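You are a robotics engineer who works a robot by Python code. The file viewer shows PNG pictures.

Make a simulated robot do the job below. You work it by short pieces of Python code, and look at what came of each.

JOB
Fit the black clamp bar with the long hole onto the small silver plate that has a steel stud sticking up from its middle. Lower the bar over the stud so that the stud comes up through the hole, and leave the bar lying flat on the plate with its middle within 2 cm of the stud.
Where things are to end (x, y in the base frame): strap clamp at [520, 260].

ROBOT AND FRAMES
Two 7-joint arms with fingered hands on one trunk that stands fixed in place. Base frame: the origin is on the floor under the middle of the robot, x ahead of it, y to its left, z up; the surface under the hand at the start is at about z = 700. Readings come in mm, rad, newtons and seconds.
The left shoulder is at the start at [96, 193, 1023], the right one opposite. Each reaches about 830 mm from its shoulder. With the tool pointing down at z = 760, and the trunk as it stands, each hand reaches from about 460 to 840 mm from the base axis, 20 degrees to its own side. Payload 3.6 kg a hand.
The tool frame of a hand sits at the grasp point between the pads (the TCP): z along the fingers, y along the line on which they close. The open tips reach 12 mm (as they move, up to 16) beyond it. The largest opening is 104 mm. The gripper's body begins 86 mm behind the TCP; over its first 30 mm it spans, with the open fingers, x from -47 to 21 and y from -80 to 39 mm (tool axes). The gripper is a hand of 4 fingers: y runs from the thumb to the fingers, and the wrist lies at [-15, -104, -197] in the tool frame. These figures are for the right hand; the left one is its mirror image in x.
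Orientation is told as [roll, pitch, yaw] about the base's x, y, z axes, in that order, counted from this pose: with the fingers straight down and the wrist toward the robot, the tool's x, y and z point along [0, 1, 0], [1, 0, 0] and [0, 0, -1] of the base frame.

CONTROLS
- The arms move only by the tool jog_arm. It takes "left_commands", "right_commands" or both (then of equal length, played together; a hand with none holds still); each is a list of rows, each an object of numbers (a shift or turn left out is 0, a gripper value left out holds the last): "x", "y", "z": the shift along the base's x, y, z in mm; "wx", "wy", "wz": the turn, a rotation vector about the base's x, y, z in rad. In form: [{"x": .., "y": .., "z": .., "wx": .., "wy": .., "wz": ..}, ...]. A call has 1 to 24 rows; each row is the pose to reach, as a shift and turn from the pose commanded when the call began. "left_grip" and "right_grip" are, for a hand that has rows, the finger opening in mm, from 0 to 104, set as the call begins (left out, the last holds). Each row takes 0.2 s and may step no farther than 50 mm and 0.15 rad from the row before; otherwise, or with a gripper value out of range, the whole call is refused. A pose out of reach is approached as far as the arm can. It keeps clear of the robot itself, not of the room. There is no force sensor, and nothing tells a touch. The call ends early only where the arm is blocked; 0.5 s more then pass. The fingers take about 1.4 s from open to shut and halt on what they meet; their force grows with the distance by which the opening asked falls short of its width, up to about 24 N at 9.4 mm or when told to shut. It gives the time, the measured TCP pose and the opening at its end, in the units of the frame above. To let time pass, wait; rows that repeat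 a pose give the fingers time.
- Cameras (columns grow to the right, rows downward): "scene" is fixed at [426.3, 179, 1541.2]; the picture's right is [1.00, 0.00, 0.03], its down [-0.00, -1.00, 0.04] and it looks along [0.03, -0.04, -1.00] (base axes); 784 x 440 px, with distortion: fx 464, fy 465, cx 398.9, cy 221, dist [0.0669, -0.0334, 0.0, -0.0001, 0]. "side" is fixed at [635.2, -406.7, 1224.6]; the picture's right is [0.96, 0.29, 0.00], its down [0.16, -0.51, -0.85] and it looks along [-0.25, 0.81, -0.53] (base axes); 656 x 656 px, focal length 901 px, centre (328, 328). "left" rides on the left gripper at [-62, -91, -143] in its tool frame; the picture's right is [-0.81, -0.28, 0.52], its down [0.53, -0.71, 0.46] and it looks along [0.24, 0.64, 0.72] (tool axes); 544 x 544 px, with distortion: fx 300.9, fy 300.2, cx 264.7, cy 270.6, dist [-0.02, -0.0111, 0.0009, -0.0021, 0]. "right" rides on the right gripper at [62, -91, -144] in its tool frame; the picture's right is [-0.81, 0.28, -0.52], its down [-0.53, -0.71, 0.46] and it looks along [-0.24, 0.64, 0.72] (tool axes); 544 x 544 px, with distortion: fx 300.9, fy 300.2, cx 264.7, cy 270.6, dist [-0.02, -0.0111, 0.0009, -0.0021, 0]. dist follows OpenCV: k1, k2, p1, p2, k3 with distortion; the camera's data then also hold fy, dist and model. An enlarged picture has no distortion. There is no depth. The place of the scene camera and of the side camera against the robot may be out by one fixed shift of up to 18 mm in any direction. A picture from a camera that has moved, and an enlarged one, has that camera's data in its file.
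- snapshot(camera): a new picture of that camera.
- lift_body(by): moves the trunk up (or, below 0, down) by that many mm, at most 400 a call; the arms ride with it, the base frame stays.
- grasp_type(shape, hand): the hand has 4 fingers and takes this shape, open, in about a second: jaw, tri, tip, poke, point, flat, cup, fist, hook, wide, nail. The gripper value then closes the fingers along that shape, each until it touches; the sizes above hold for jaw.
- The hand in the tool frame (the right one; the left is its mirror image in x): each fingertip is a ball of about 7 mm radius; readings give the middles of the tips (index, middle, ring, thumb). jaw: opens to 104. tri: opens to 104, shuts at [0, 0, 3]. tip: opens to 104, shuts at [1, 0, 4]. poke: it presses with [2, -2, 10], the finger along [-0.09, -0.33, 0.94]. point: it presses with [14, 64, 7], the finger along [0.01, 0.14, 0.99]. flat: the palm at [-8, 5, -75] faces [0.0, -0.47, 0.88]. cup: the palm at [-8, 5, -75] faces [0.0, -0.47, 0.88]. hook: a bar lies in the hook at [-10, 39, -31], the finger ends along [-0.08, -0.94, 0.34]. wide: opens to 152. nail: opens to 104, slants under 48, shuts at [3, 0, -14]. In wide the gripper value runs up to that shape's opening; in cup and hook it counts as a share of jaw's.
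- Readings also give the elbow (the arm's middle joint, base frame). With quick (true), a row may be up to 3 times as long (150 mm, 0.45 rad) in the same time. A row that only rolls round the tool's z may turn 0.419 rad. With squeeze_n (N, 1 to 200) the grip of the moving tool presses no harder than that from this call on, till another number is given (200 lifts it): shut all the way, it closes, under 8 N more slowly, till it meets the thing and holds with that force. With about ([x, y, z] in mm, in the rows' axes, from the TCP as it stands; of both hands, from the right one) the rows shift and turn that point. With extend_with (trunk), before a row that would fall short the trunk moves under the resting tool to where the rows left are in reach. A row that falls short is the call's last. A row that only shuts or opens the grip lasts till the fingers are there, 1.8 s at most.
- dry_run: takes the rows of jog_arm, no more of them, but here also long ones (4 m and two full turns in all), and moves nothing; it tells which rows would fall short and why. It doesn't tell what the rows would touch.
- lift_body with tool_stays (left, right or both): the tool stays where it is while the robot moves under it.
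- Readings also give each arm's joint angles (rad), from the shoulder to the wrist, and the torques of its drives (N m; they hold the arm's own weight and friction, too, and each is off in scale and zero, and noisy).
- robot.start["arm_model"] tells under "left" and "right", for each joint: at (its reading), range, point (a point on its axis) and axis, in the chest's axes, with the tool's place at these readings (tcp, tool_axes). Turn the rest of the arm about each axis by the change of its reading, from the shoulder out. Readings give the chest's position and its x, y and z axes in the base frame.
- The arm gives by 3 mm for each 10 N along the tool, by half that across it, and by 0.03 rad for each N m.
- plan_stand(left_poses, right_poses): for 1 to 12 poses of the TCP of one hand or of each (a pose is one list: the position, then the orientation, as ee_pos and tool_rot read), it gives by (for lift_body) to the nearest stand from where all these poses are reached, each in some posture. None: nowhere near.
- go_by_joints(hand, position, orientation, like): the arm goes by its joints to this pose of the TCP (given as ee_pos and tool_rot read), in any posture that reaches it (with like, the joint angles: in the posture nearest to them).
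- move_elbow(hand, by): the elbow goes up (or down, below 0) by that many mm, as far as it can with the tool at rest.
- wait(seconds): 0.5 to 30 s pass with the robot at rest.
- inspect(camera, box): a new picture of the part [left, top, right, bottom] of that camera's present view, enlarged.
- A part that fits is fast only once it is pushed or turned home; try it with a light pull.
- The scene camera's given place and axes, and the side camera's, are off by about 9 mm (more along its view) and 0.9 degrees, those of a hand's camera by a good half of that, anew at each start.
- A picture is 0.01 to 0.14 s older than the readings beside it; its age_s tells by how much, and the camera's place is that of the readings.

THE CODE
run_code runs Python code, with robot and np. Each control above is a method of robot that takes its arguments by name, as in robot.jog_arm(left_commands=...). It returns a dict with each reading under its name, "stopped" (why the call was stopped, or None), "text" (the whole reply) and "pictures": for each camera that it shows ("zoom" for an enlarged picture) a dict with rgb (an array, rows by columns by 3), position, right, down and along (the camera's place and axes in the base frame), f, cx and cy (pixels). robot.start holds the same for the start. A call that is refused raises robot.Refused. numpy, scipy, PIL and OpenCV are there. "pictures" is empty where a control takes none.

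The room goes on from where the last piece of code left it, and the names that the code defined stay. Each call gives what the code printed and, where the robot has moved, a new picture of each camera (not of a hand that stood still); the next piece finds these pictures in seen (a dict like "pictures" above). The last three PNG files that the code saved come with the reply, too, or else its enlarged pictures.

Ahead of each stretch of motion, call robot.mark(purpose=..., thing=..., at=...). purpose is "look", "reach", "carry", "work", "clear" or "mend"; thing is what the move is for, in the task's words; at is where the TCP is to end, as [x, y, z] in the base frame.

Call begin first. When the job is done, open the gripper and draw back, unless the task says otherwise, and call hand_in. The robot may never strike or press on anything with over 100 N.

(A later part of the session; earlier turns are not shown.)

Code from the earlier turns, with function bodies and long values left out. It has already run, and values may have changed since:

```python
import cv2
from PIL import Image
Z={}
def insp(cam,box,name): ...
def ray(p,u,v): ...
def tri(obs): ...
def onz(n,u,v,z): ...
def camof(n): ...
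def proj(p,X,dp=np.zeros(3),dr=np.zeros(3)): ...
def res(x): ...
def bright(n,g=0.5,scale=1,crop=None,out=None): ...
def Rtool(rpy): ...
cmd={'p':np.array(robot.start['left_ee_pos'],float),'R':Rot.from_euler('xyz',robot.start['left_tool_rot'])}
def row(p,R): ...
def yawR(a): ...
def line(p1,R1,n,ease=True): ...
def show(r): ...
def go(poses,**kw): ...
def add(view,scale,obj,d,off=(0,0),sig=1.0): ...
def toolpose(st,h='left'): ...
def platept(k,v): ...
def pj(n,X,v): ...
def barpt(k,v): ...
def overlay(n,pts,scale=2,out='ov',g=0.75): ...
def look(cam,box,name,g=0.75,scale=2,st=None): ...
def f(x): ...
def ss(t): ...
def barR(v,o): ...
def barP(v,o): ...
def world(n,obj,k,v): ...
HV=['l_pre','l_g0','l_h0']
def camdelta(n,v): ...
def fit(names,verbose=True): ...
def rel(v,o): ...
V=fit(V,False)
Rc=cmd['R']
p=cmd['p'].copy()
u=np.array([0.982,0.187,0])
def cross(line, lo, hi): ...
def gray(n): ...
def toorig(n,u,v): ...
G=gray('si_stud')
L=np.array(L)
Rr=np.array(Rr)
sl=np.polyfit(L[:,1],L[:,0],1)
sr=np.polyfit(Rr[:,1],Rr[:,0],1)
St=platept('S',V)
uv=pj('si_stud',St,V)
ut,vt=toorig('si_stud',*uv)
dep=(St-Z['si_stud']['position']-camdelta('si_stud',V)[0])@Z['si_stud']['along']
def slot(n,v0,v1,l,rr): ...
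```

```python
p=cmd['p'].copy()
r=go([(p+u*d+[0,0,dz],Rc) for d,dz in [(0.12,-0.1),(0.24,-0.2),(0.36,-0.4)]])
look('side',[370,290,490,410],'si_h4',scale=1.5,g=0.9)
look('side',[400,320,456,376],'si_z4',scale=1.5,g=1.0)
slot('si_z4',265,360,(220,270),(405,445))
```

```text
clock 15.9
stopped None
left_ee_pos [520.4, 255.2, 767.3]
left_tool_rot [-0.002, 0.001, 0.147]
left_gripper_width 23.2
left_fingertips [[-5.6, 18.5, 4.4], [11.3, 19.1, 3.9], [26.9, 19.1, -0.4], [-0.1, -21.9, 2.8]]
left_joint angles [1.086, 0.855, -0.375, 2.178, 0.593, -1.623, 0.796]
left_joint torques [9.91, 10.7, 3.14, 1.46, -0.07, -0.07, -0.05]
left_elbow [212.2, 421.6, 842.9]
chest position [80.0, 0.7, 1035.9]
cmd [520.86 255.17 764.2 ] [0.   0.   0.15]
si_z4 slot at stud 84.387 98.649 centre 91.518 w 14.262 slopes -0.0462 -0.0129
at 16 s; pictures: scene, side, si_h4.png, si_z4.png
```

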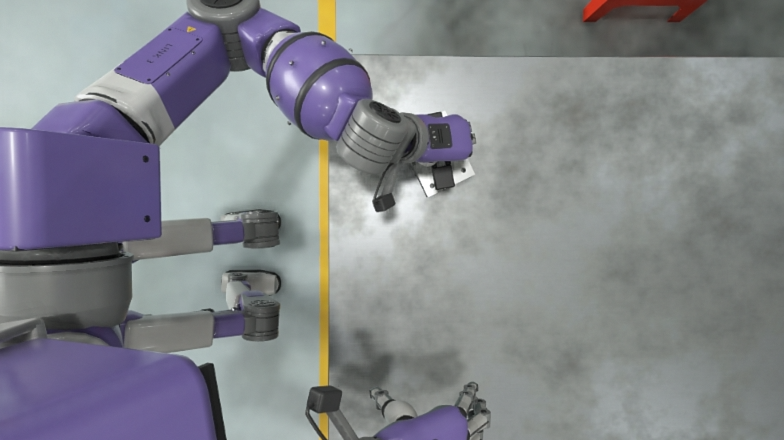

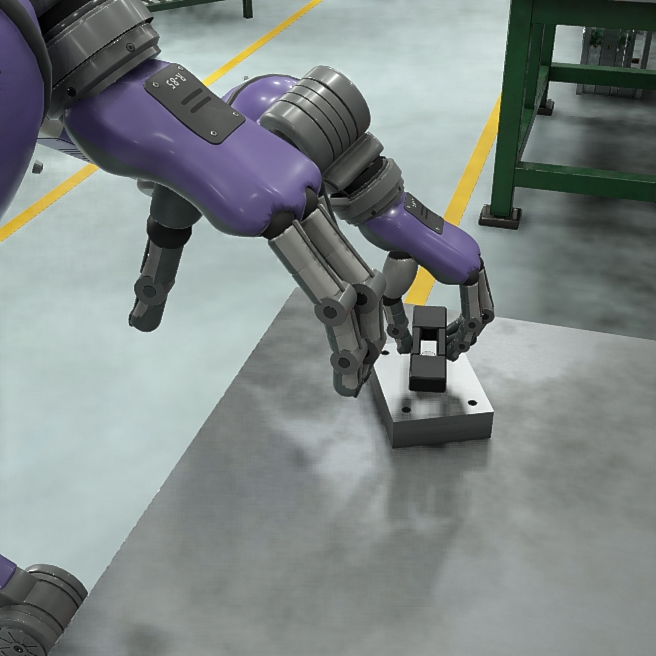

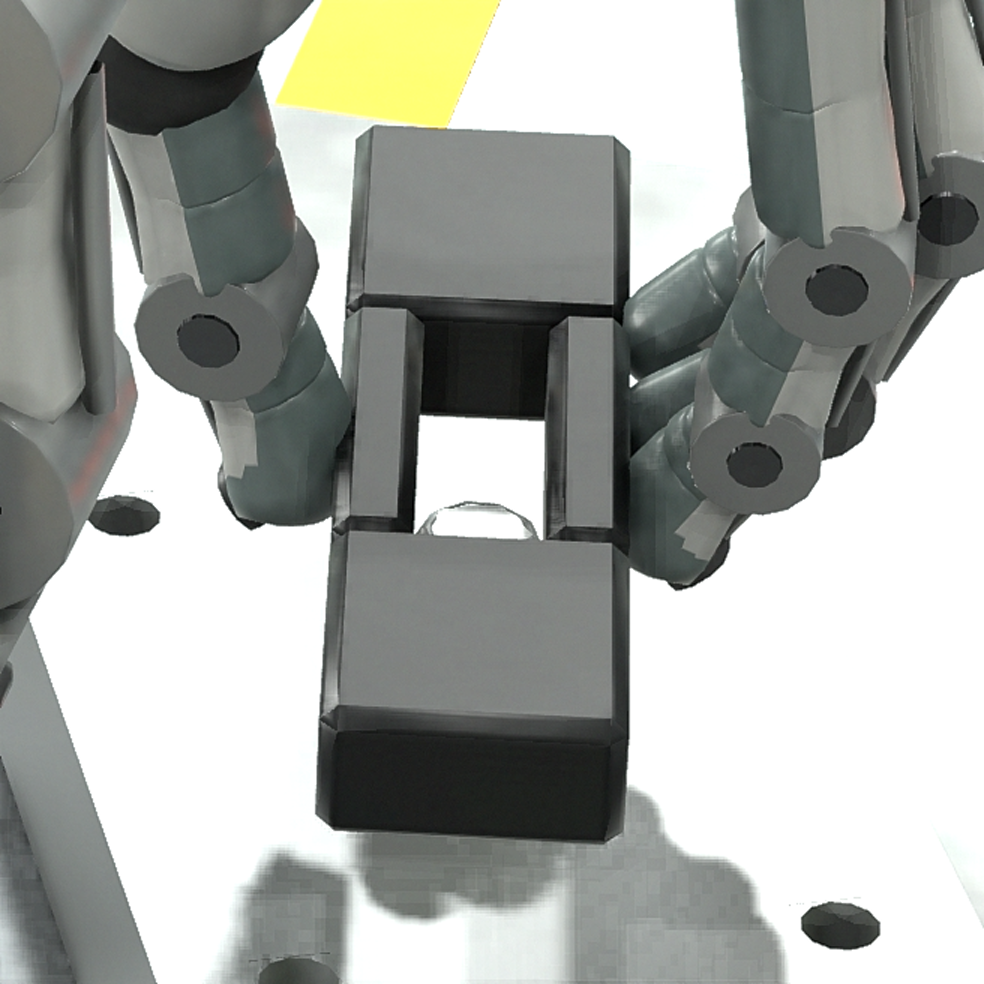

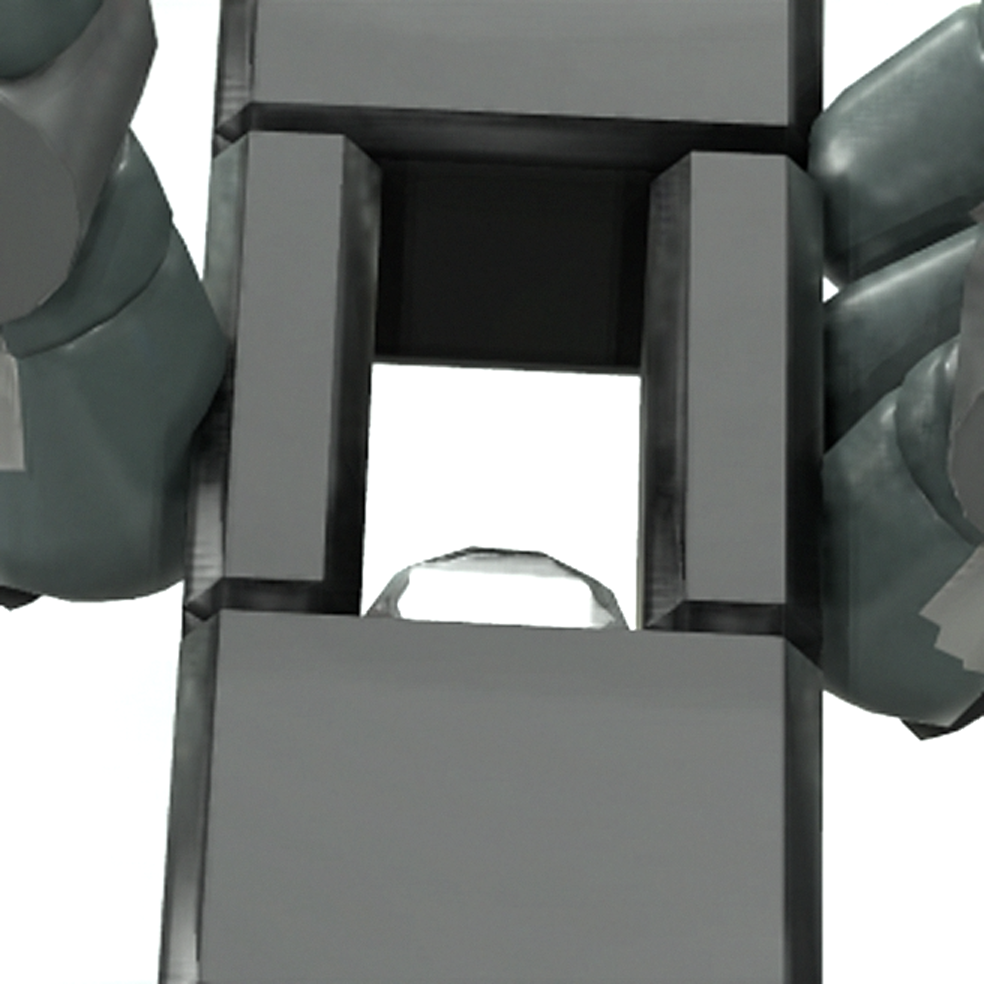

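```python
look('left',[170,200,420,450],'l_h4')
look('left',[240,290,330,380],'l_z4',scale=2,g=0.6)
look('scene',[420,150,470,195],'sc_z4',scale=1.5,g=0.8)
```

```text
at 16 s; pictures: l_h4.png, l_z4.png, sc_z4.png
```

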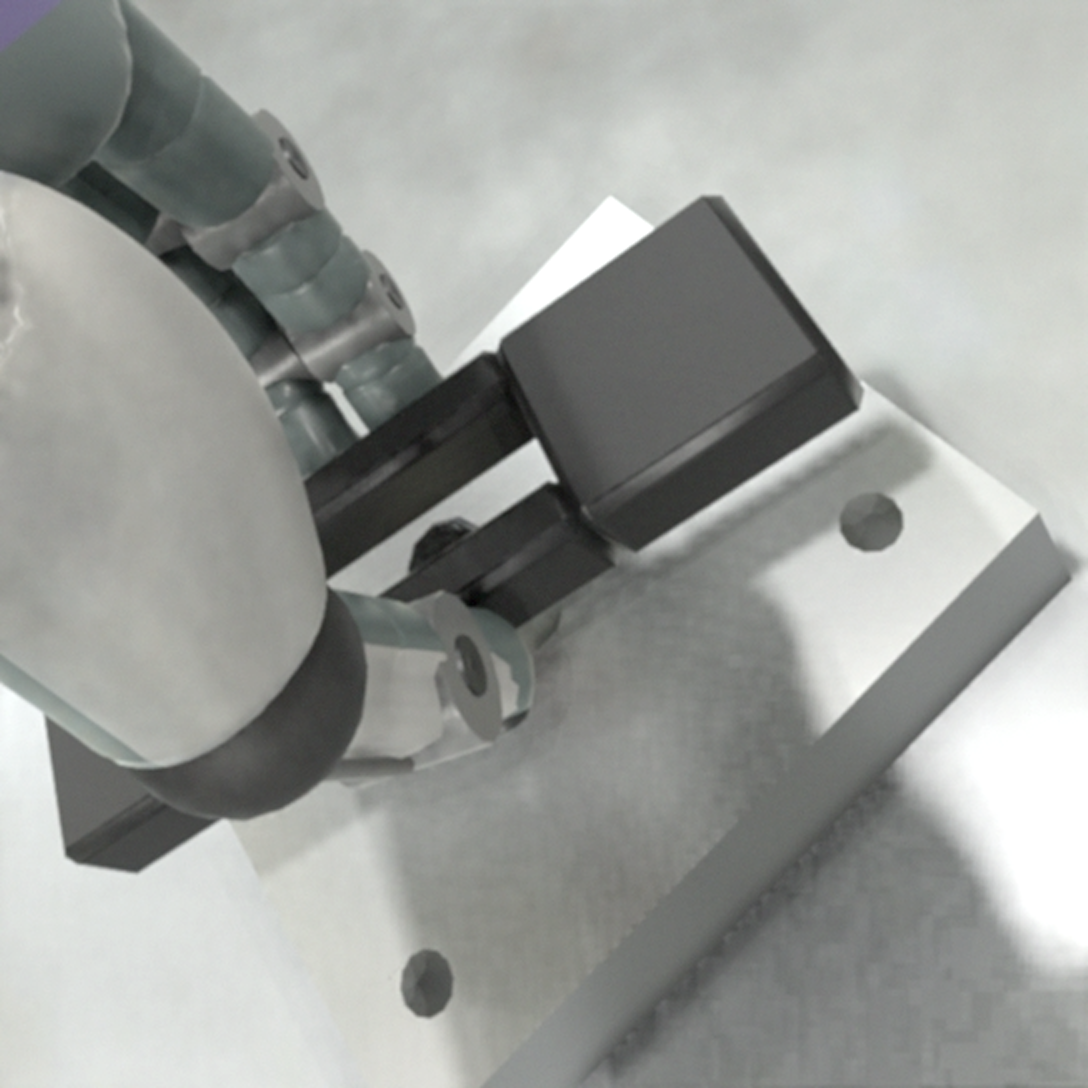

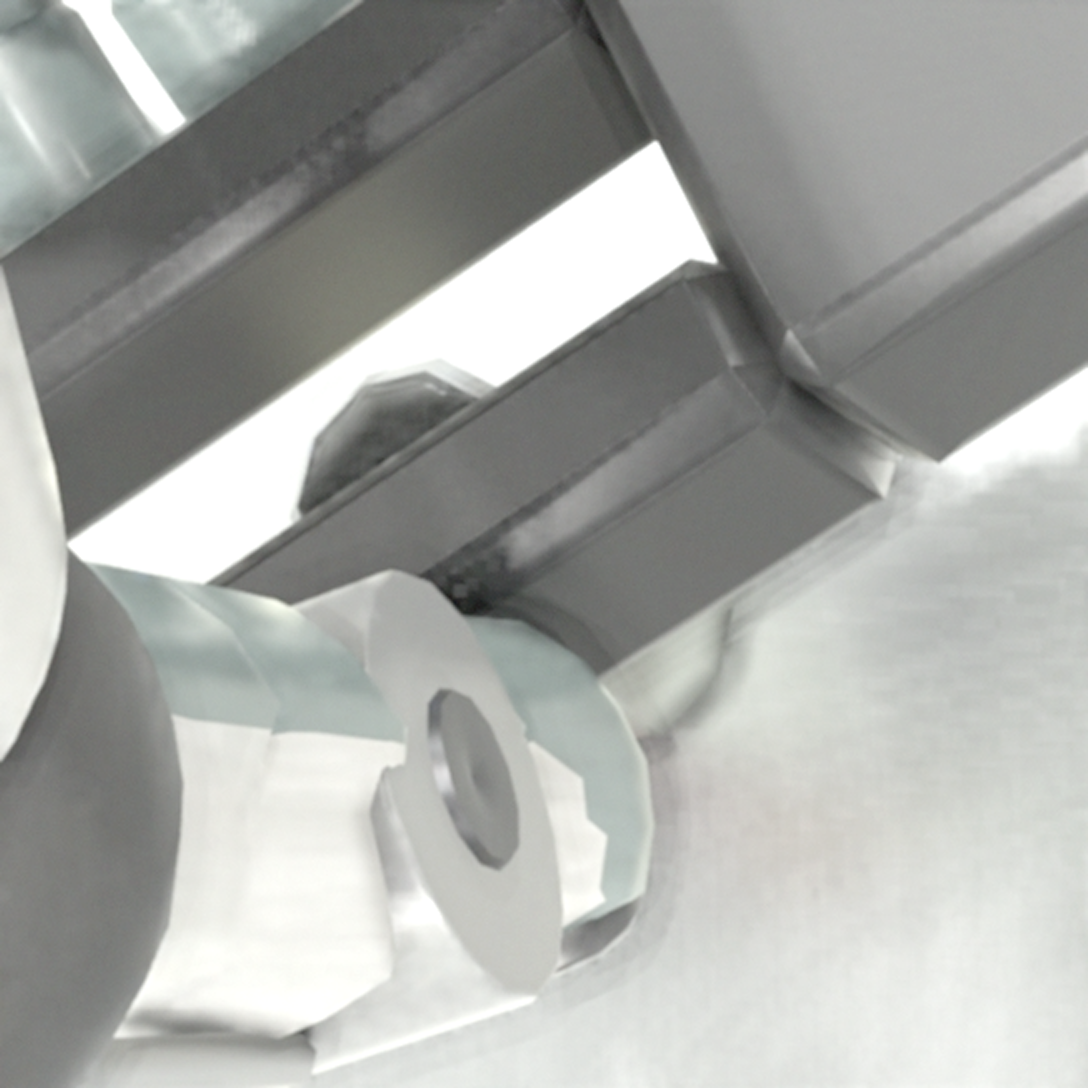

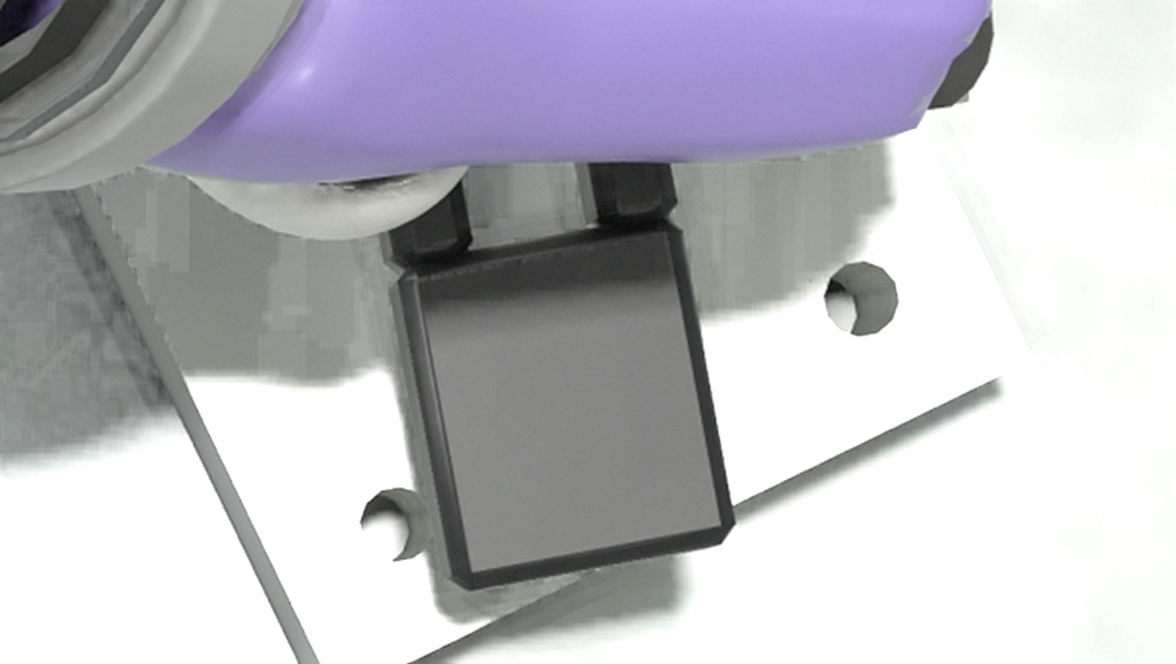

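```python
add('si_h4',1.5,'bar4',{'+a+b':(374,125),'+a-b':(615,136),'+i+b':(364,294),'+i-b':(613,305),'+j+b':(360,307),'+j+k':(406,309),'+j-k':(568,317),'+j-b':(613,319),'-j+b':(351,516),'-j+k':(397,517),'-j-k':(567,527),'-j-b':(612,528),'-i+b':(348,531),'-i-b':(613,544),'-a+b':(338,705),'-a-b':(612,718)},sig=1.0)
add('l_h4',2,'bar4',{'-a-b':(701,195),'-a+b':(815,350),'-i-b':(500,343),'-i+b':(586,508),'-j-b':(483,352),'-j+k':(546,484)},sig=1.0)
add('l_h4',2,'plate',{'H3':(871.5,521.5),'H2':(427,983),'C3':(1037,513),'C4':(611,196),'C3b':(1070,576)},sig=1.0)
add('sc_z4',1.5,'bar4',{'-a+b':(472,572),'-a-b':(719,526),'-i+b':(417,280),'-i-b':(666,234)},sig=1.5)
add('sc_z4',1.5,'plate',{'H4':(861,298.5),'H3':(397,524)},sig=1.5)
HV.append('l_h4')
for q in range(6): V[f'l_h4_{q}']=0
for k in ['x','y','z','roll','pitch','yaw']: V['bar4'+k]=V['bar2'+k]
V=fit(V)
for o in ['bar1','bar2','bar4']: print(o,rel(V,o).round(2),[round(float(V[o+k]),4) for k in ['x','y','z','roll','pitch','yaw']])
```

```text
cost 76.55958135576253 409
a=57.448±0.178, b=13.990±0.045, i=24.612±0.093, j=21.461±0.078, k=9.000±0.051, T=15.680±0.420, zt=701.797±1.339, bx=600.502±0.513, by=67.284±0.560, byaw=0.006±0.003, px=518.027±0.585, py=256.102±0.486, pyaw=0.463±0.002, PW=45.017±0.133, PL=60.130±0.159, PH=29.411±0.332, hx=30.060±0.102, hy=45.087±0.129, SH=24.552±0.257, scene0=2.310±3.903, scene1=2.505±4.176, scene2=-3.229±3.785, scene3=-0.009±0.004, scene4=-0.003±0.003, scene5=0.011±0.002, side0=-0.831±3.821, side1=-4.856±4.122, side2=0.798±3.775, side3=-0.010±0.002, side4=0.003±0.002, side5=0.008±0.003, left0=3.675±0.625, left1=-1.304±0.611, left2=2.715±1.147, left3=-0.000±0.002, left4=0.003±0.002, left5=0.000±0.002, right0=3.634±1.993, right1=-3.045±1.576, right2=-1.098±1.989, right3=0.004±0.004, right4=0.004±0.005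, right5=-0.006±0.003, sh0=3.084±3.816, sh1=-4.387±4.105, sh2=-5.115±3.887, a2=62.425±0.208, bar1x=518.166±0.581, bar1y=254.194±0.534, bar1z=765.897±1.366, bar1roll=-0.000±0.004, bar1pitch=0.006±0.002, bar1yaw=1.760±0.003, l_pre_0=0.259±0.495, l_pre_1=0.245±0.525, l_pre_2=-0.258±0.569, l_pre_3=0.000±0.002, l_pre_4=0.000±0.002, l_pre_5=0.001±0.002, l_g0_0=0.167±0.502, l_g0_1=-0.132±0.534, l_g0_2=-0.392±0.596, l_g0_3=0.000±0.002, l_g0_4=-0.000±0.002, l_g0_5=-0.000±0.002, l_h0_0=0.242±0.398, l_h0_1=-0.579±0.430, l_h0_2=0.154±0.467, l_h0_3=0.000±0.002, l_h0_4=0.001±0.002, l_h0_5=-0.000±0.002, l_h1_0=-1.205±0.416, l_h1_1=0.888±0.437, l_h1_2=0.315±0.473, l_h1_3=0.000±0.002, l_h1_4=0.002±0.002, l_h1_5=-0.000±0.002, bar2x=519.174±0.584, bar2y=254.965±0.528, bar2z=757.937±1.371, bar2roll=-0.001±0.004, bar2pitch=0.005±0.002, bar2yaw=1.759±0.003, l_h4_0=-0.499±0.408, l_h4_1=-0.681±0.436, l_h4_2=-1.733±0.532, l_h4_3=0.002±0.002, l_h4_4=0.001±0.002, l_h4_5=-0.000±0.002, bar4x=518.182±0.583, bar4y=254.591±0.514, bar4z=756.500±1.372, bar4roll=-0.011±0.004, bar4pitch=0.021±0.002, bar4yaw=1.765±0.003
r_bar bar0 -j+b [-2.5 -0.9]
l_bar bar0 +a+b [-0.7 -3.9]
l_pre bar0 -a+b [ 0.5 -3. ]
l_pre bar0 -i+b [-3.5 -4.1]
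l_plate plate C2 [-1.7 -0.4]
si_plate plate C3b [ 0.2 -1.5]
l_h0 bar1 -i-b [ 0.2 -1.7]
l_h0 bar1 -i+b [-1.3 -1.6]
l_h0 plate C3 [ 0.8 -1.5]
l_h0 plate C3b [0.1 2. ]
l_h1 bar2 -i-b [-0.  -1.7]
l_h1 bar2 -i+b [-1.3 -1.6]
l_h1 plate C3b [0.4 1.8]
si_h4 bar4 +j+b [1.6 0.4]
l_h4 bar4 -i+b [-0.7 -2.2]
bar1 [  1.96  -0.22 -10.12] [518.1659, 254.1939, 765.897, -0.0005, 0.0063, 1.7597]
bar2 [ 1.34  0.92 -2.17] [519.1738, 254.965, 757.9366, -0.0011, 0.005, 1.7586]
bar4 [ 1.53 -0.13 -0.71] [518.182, 254.5906, 756.5005, -0.0109, 0.0208, 1.7649]
at 16 s; pictures: none, as the robot has not moved
```

```python
p=cmd['p'].copy()
r=go([(p+u*d+[0,0,dz],Rc) for d,dz in [(0.15,0.1),(0.3,0.2),(0.45,0.2),(0.55,0.2)]])
look('side',[370,290,490,410],'si_h5',scale=1.5,g=0.9)
look('side',[400,320,456,376],'si_z5',scale=1.5,g=1.0)
try: slot('si_z5',265,360,(220,270),(405,445))
except Exception as e: print(e)
```

```text
clock 16.8
stopped None
left_ee_pos [521.0, 255.8, 761.8]
left_tool_rot [0.003, 0.005, 0.149]
left_gripper_width 22.9
left_fingertips [[-5.6, 18.5, 4.4], [11.3, 19.1, 3.9], [27.2, 17.4, 0.1], [-0.1, -21.9, 2.8]]
left_joint angles [1.079, 0.855, -0.377, 2.171, 0.593, -1.614, 0.794]
left_joint torques [15.45, 10.32, 5.11, 3.19, -0.56, 0.99, 0.06]
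left_elbow [212.4, 419.9, 841.8]
chest position [80.3, 1.0, 1035.8]
cmd [521.4  255.27 764.4 ] [0.   0.   0.15]
si_z5 slot at stud 85.659 98.563 centre 92.111 w 12.904 slopes 0.1067 -0.0028
at 17 s; pictures: scene, left, side, si_h5.png, si_z5.png
```

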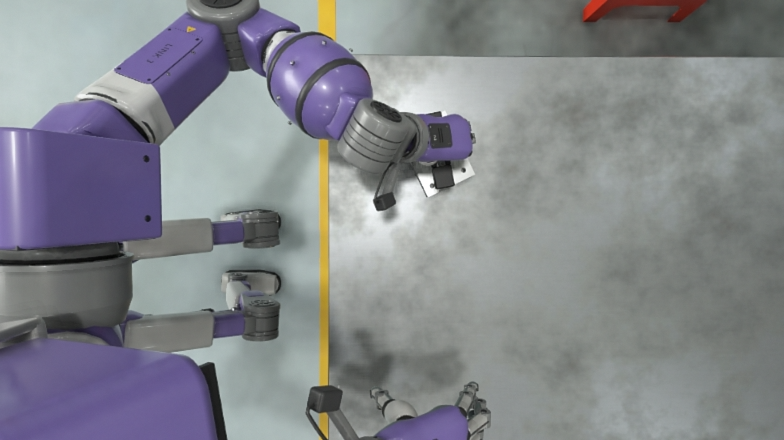

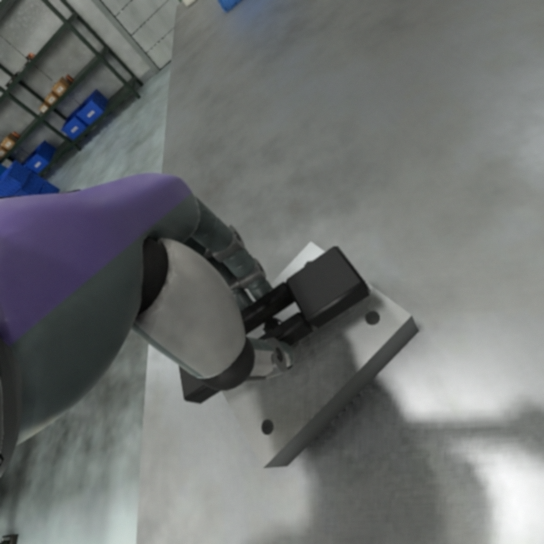

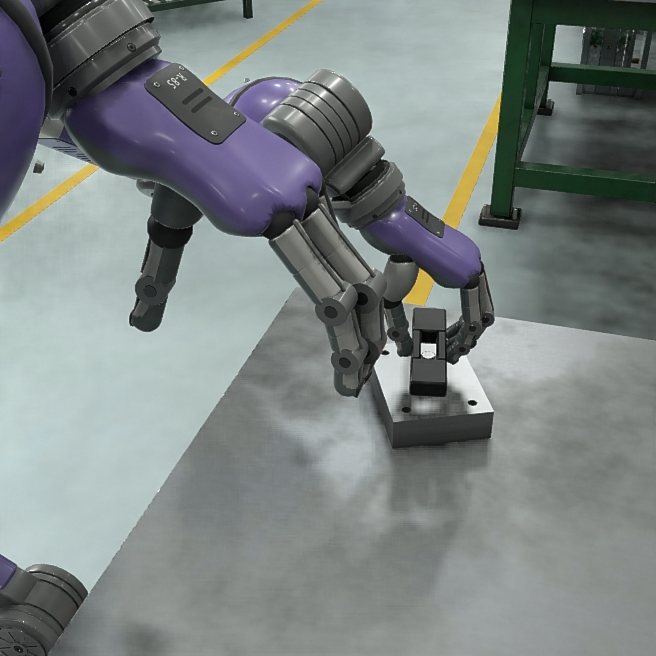

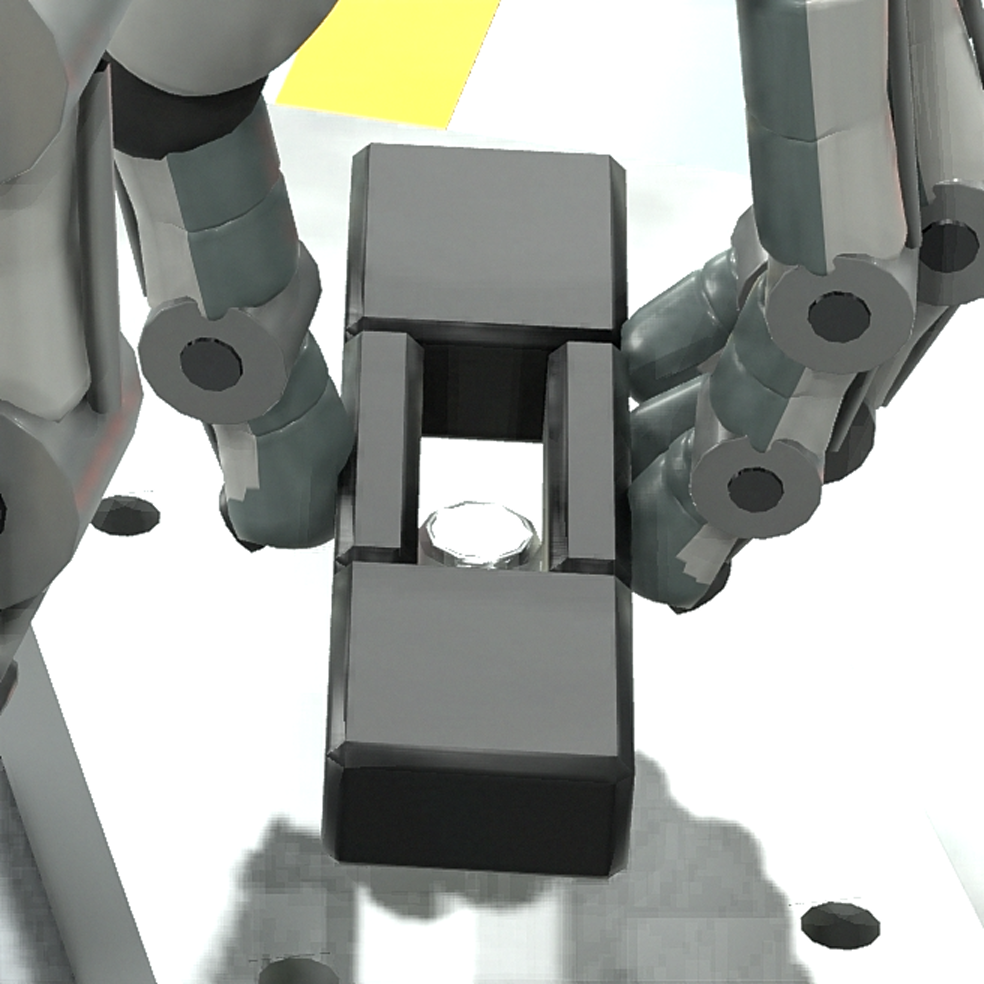

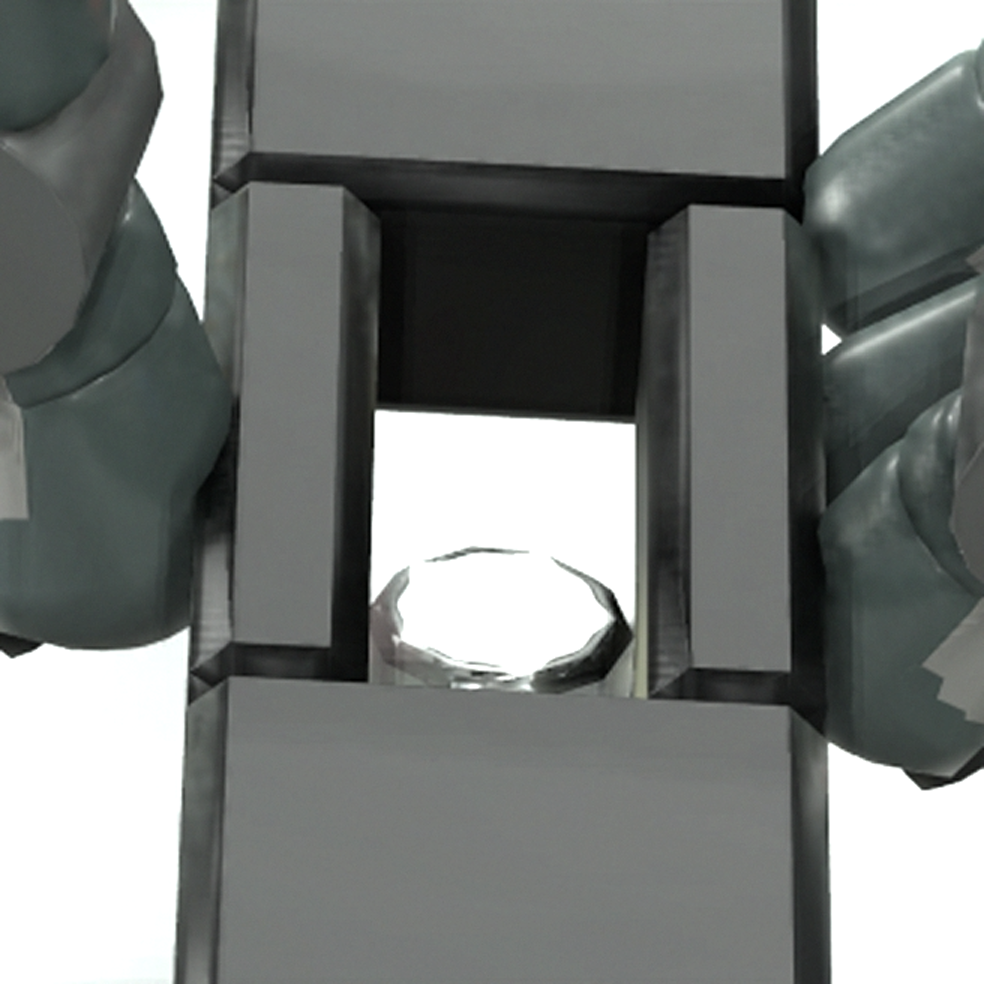

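```python
robot.mark(purpose='carry',thing='black clamp bar',at=[520,255,742])
p=cmd['p'].copy()
r=go([(p-u*d+[0,0,dz],Rc) for d,dz in [(0.3,-1.5),(0.6,-4),(0.9,-7),(1.1,-10)]])
look('side',[370,300,490,420],'si_h6',scale=1.5,g=0.9)
```

```text
clock 17.9
stopped None
left_ee_pos [520.6, 255.5, 753.4]
left_tool_rot [0.002, 0.0, 0.149]
left_gripper_width 23.1
left_fingertips [[-4.2, 19.3, 4.1], [11.3, 19.1, 3.9], [27.5, 18.7, -0.2], [-0.1, -21.9, 2.8]]
left_joint angles [1.049, 0.857, -0.379, 2.168, 0.572, -1.585, 0.796]
left_joint torques [13.19, 11.24, 4.77, 3.19, -0.1, 0.39, -0.05]
left_elbow [203.6, 422.3, 839.7]
chest position [79.7, 0.1, 1033.7]
cmd [520.32 255.07 754.4 ] [0.   0.   0.15]
at 18 s; pictures: scene, left, side, si_h6.png
```

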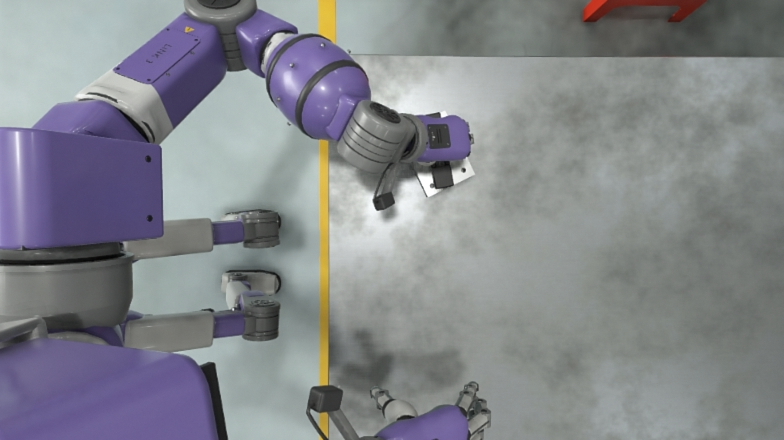

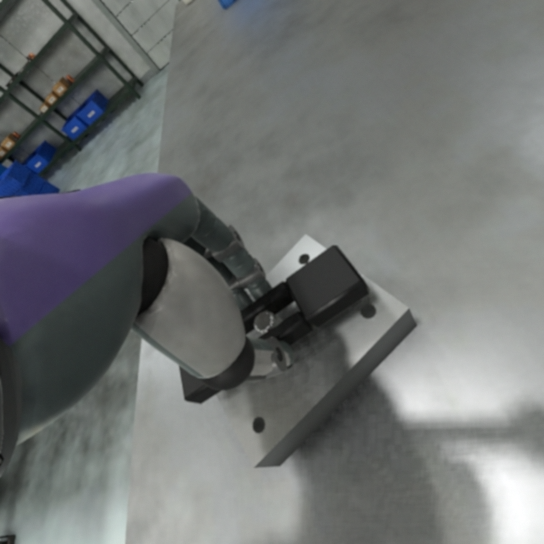

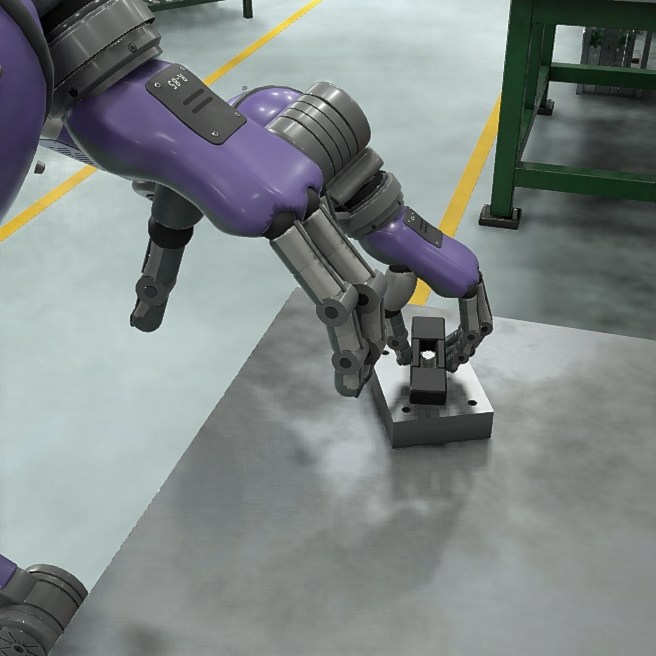

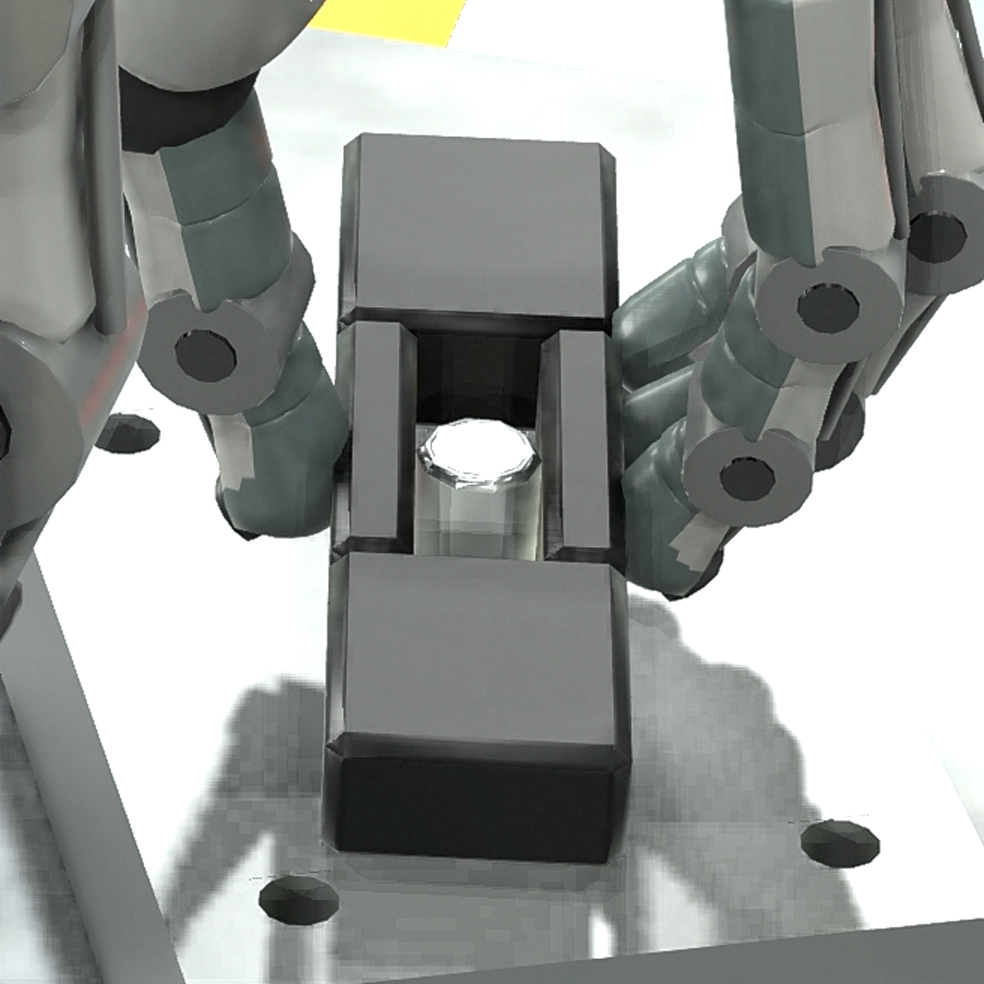

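```python
p=cmd['p'].copy()
r=go([(p-u*d+[0,0,dz],Rc) for d,dz in [(0.1,-3),(0.2,-7),(0.3,-10.5),(0.3,-12.5)]])
look('side',[370,310,490,430],'si_h7',scale=1.5,g=0.9)
look('left',[170,200,420,450],'l_h7')
```

```text
clock 19.1
stopped None
left_ee_pos [520.0, 255.3, 743.2]
left_tool_rot [0.002, 0.0, 0.149]
left_gripper_width 23.1
left_fingertips [[-4.2, 19.3, 4.1], [11.3, 19.1, 3.9], [27.7, 17.9, -0.2], [-0.1, -21.9, 2.8]]
left_joint angles [1.028, 0.85, -0.389, 2.157, 0.55, -1.559, 0.798]
left_joint torques [12.24, 10.63, 3.91, 2.69, 0.01, 0.62, -0.04]
left_elbow [202.3, 421.1, 834.4]
chest position [79.4, 0.1, 1033.8]
cmd [520.02 255.01 741.9 ] [0.   0.   0.15]
at 19 s; pictures: scene, left, side, si_h7.png, l_h7.png
```

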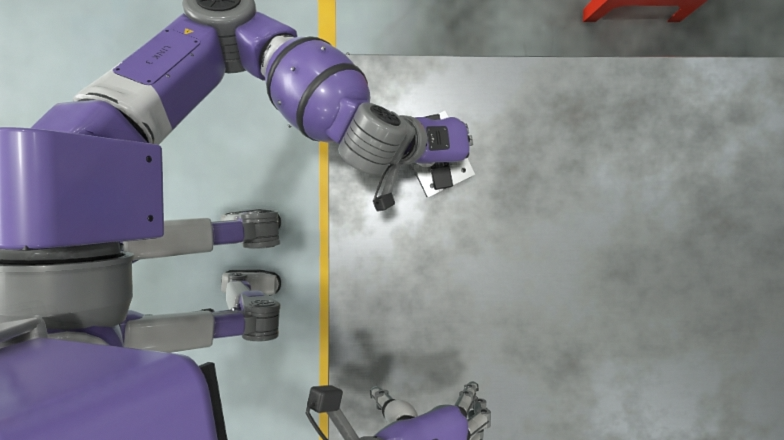

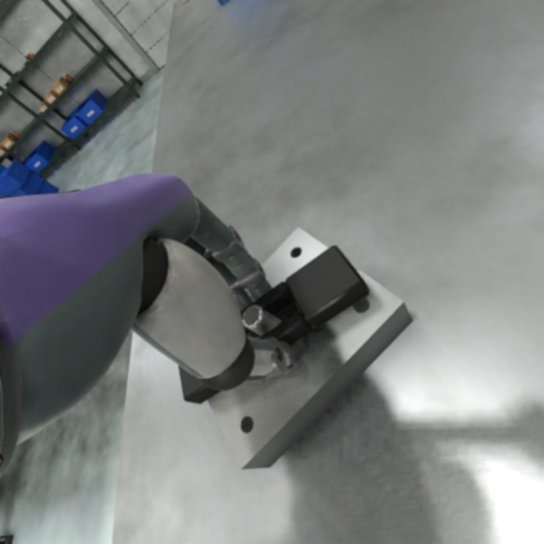

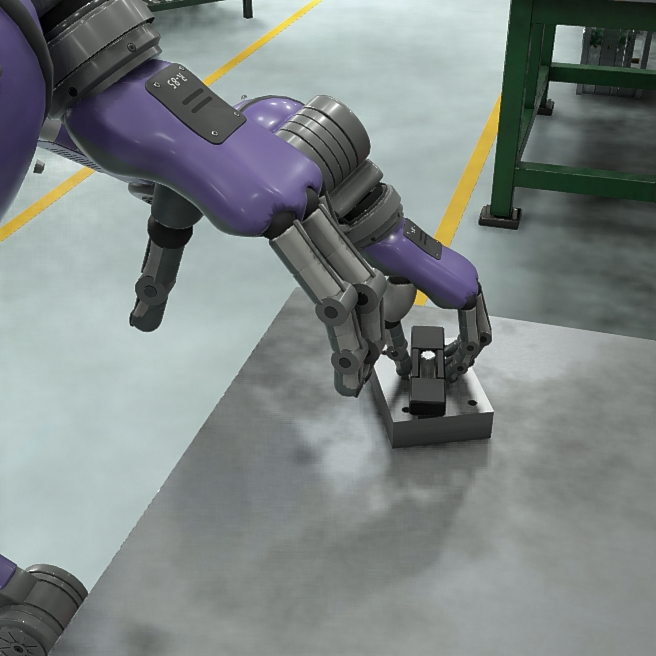

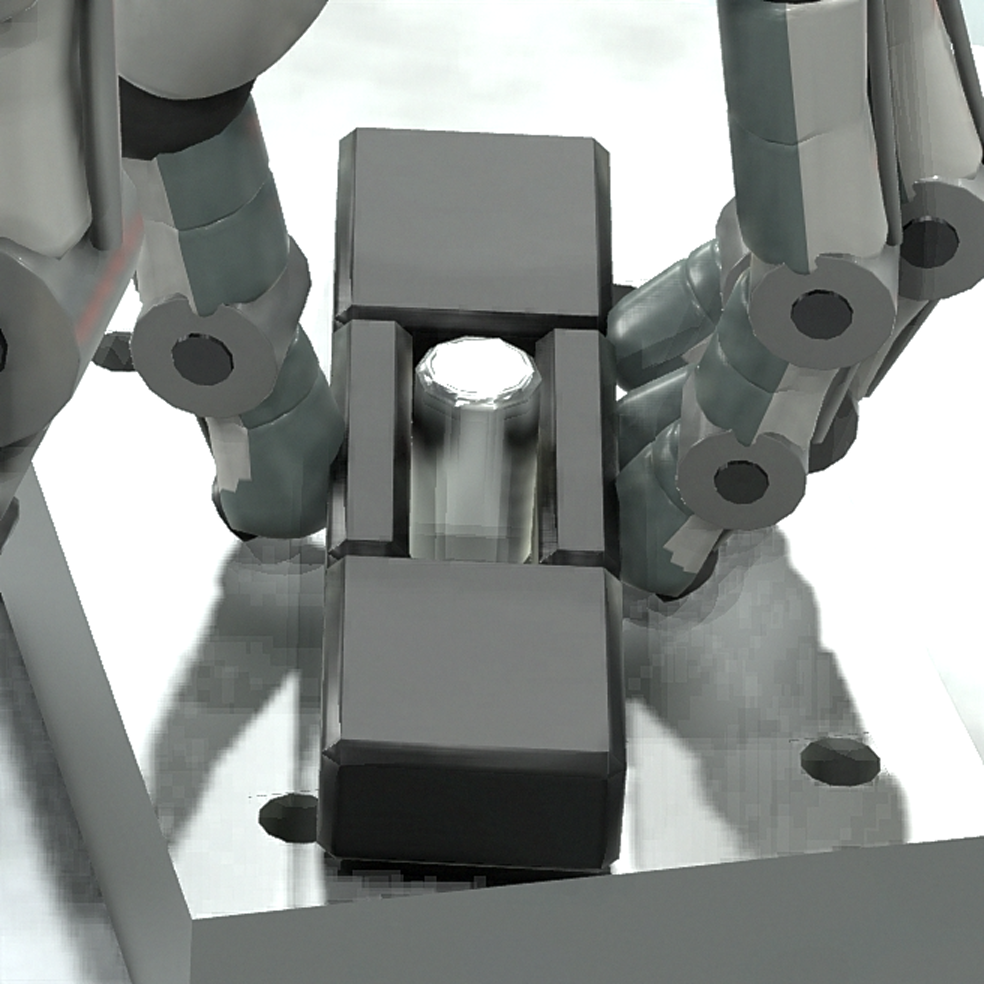

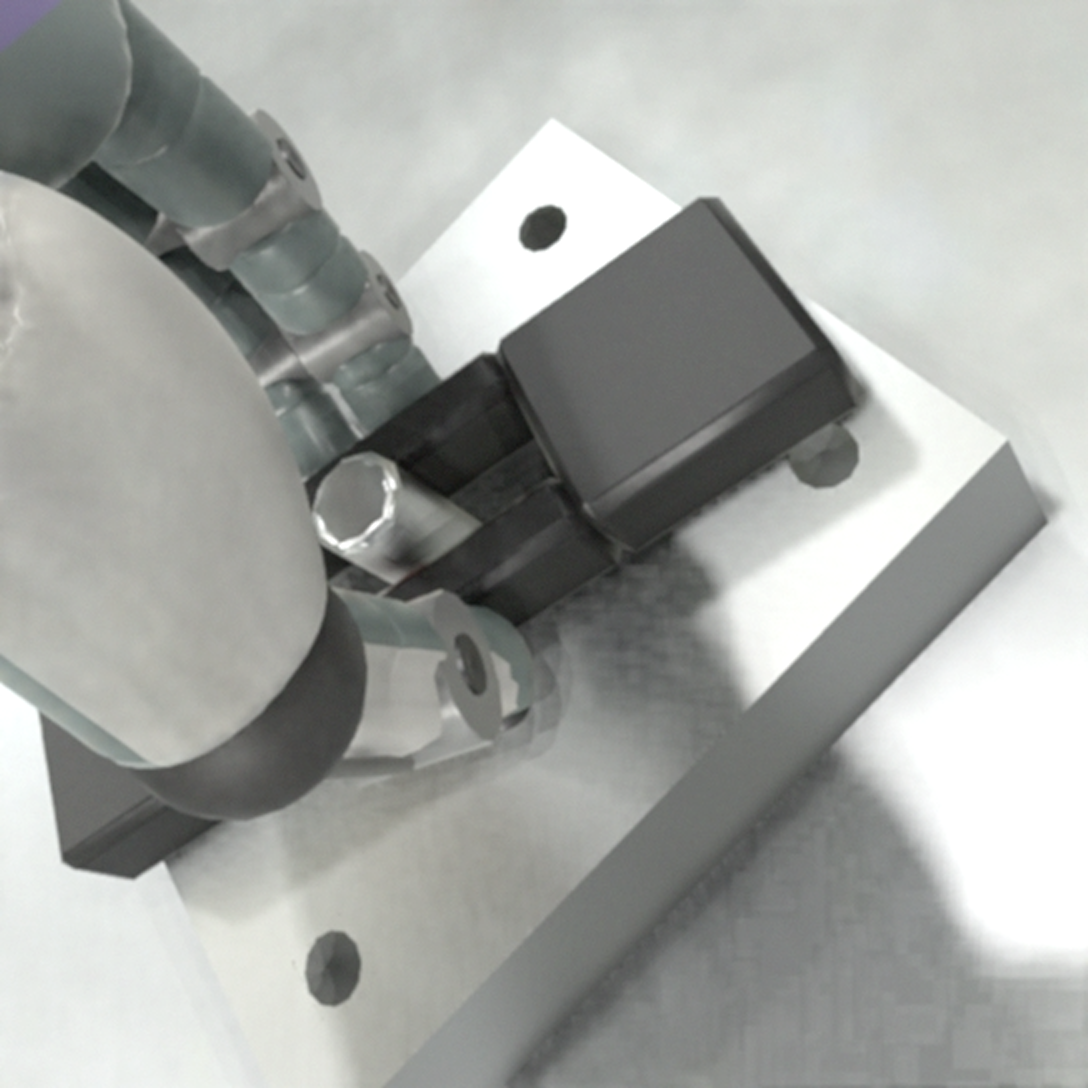

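```python
p=cmd['p'].copy()
end=np.array([440,300,880.])
robot.mark(purpose='clear',thing='black clamp bar',at=end.tolist())
path=[(p,Rc)]*3+[(p+[0,0,1.0],Rc)]
N=10
for i in range(1,N+1):
    s=ss((i-3)/(N-3));z=p[2]+1+(end[2]-p[2]-1)*ss(i/N)
    path.append((np.r_[p[:2]+(end[:2]-p[:2])*s,z],Rc))
print(robot.dry_run(left_commands=[row(a,b) for a,b in path])['text'])
r=go(path,left_grip=64)
look('side',[360,310,510,460],'si_f',scale=1.5,g=1.0)
look('scene',[385,105,490,205],'sc_f',scale=1.5,g=1.3)
```

```text
every row is in reach
left fingertips at the last pose, as now bent (base frame): [[460.0, 299.0, 875.0], [457.0, 314.0, 875.0], [454.0, 329.0, 879.0], [418.0, 296.0, 876.0]]
clock 23.4
stopped None
left_ee_pos [439.9, 299.7, 878.1]
left_tool_rot [0.002, 0.0, 0.151]
left_gripper_width 62.5
left_fingertips [[-6.0, 39.1, 4.1], [11.2, 38.7, 4.1], [27.3, 39.2, -0.2], [-0.1, -40.3, 3.4]]
left_joint angles [1.026, 1.251, -0.017, 2.426, 1.094, -1.689, 0.918]
left_joint torques [8.8, 13.93, 3.27, -0.3, -0.08, 0.3, -0.06]
left_elbow [158.6, 487.6, 941.9]
chest position [79.7, 0.2, 1034.0]
cmd [440. 300. 880.] [0.   0.   0.15]
at 23 s; pictures: scene, left, side, si_f.png, sc_f.png
```

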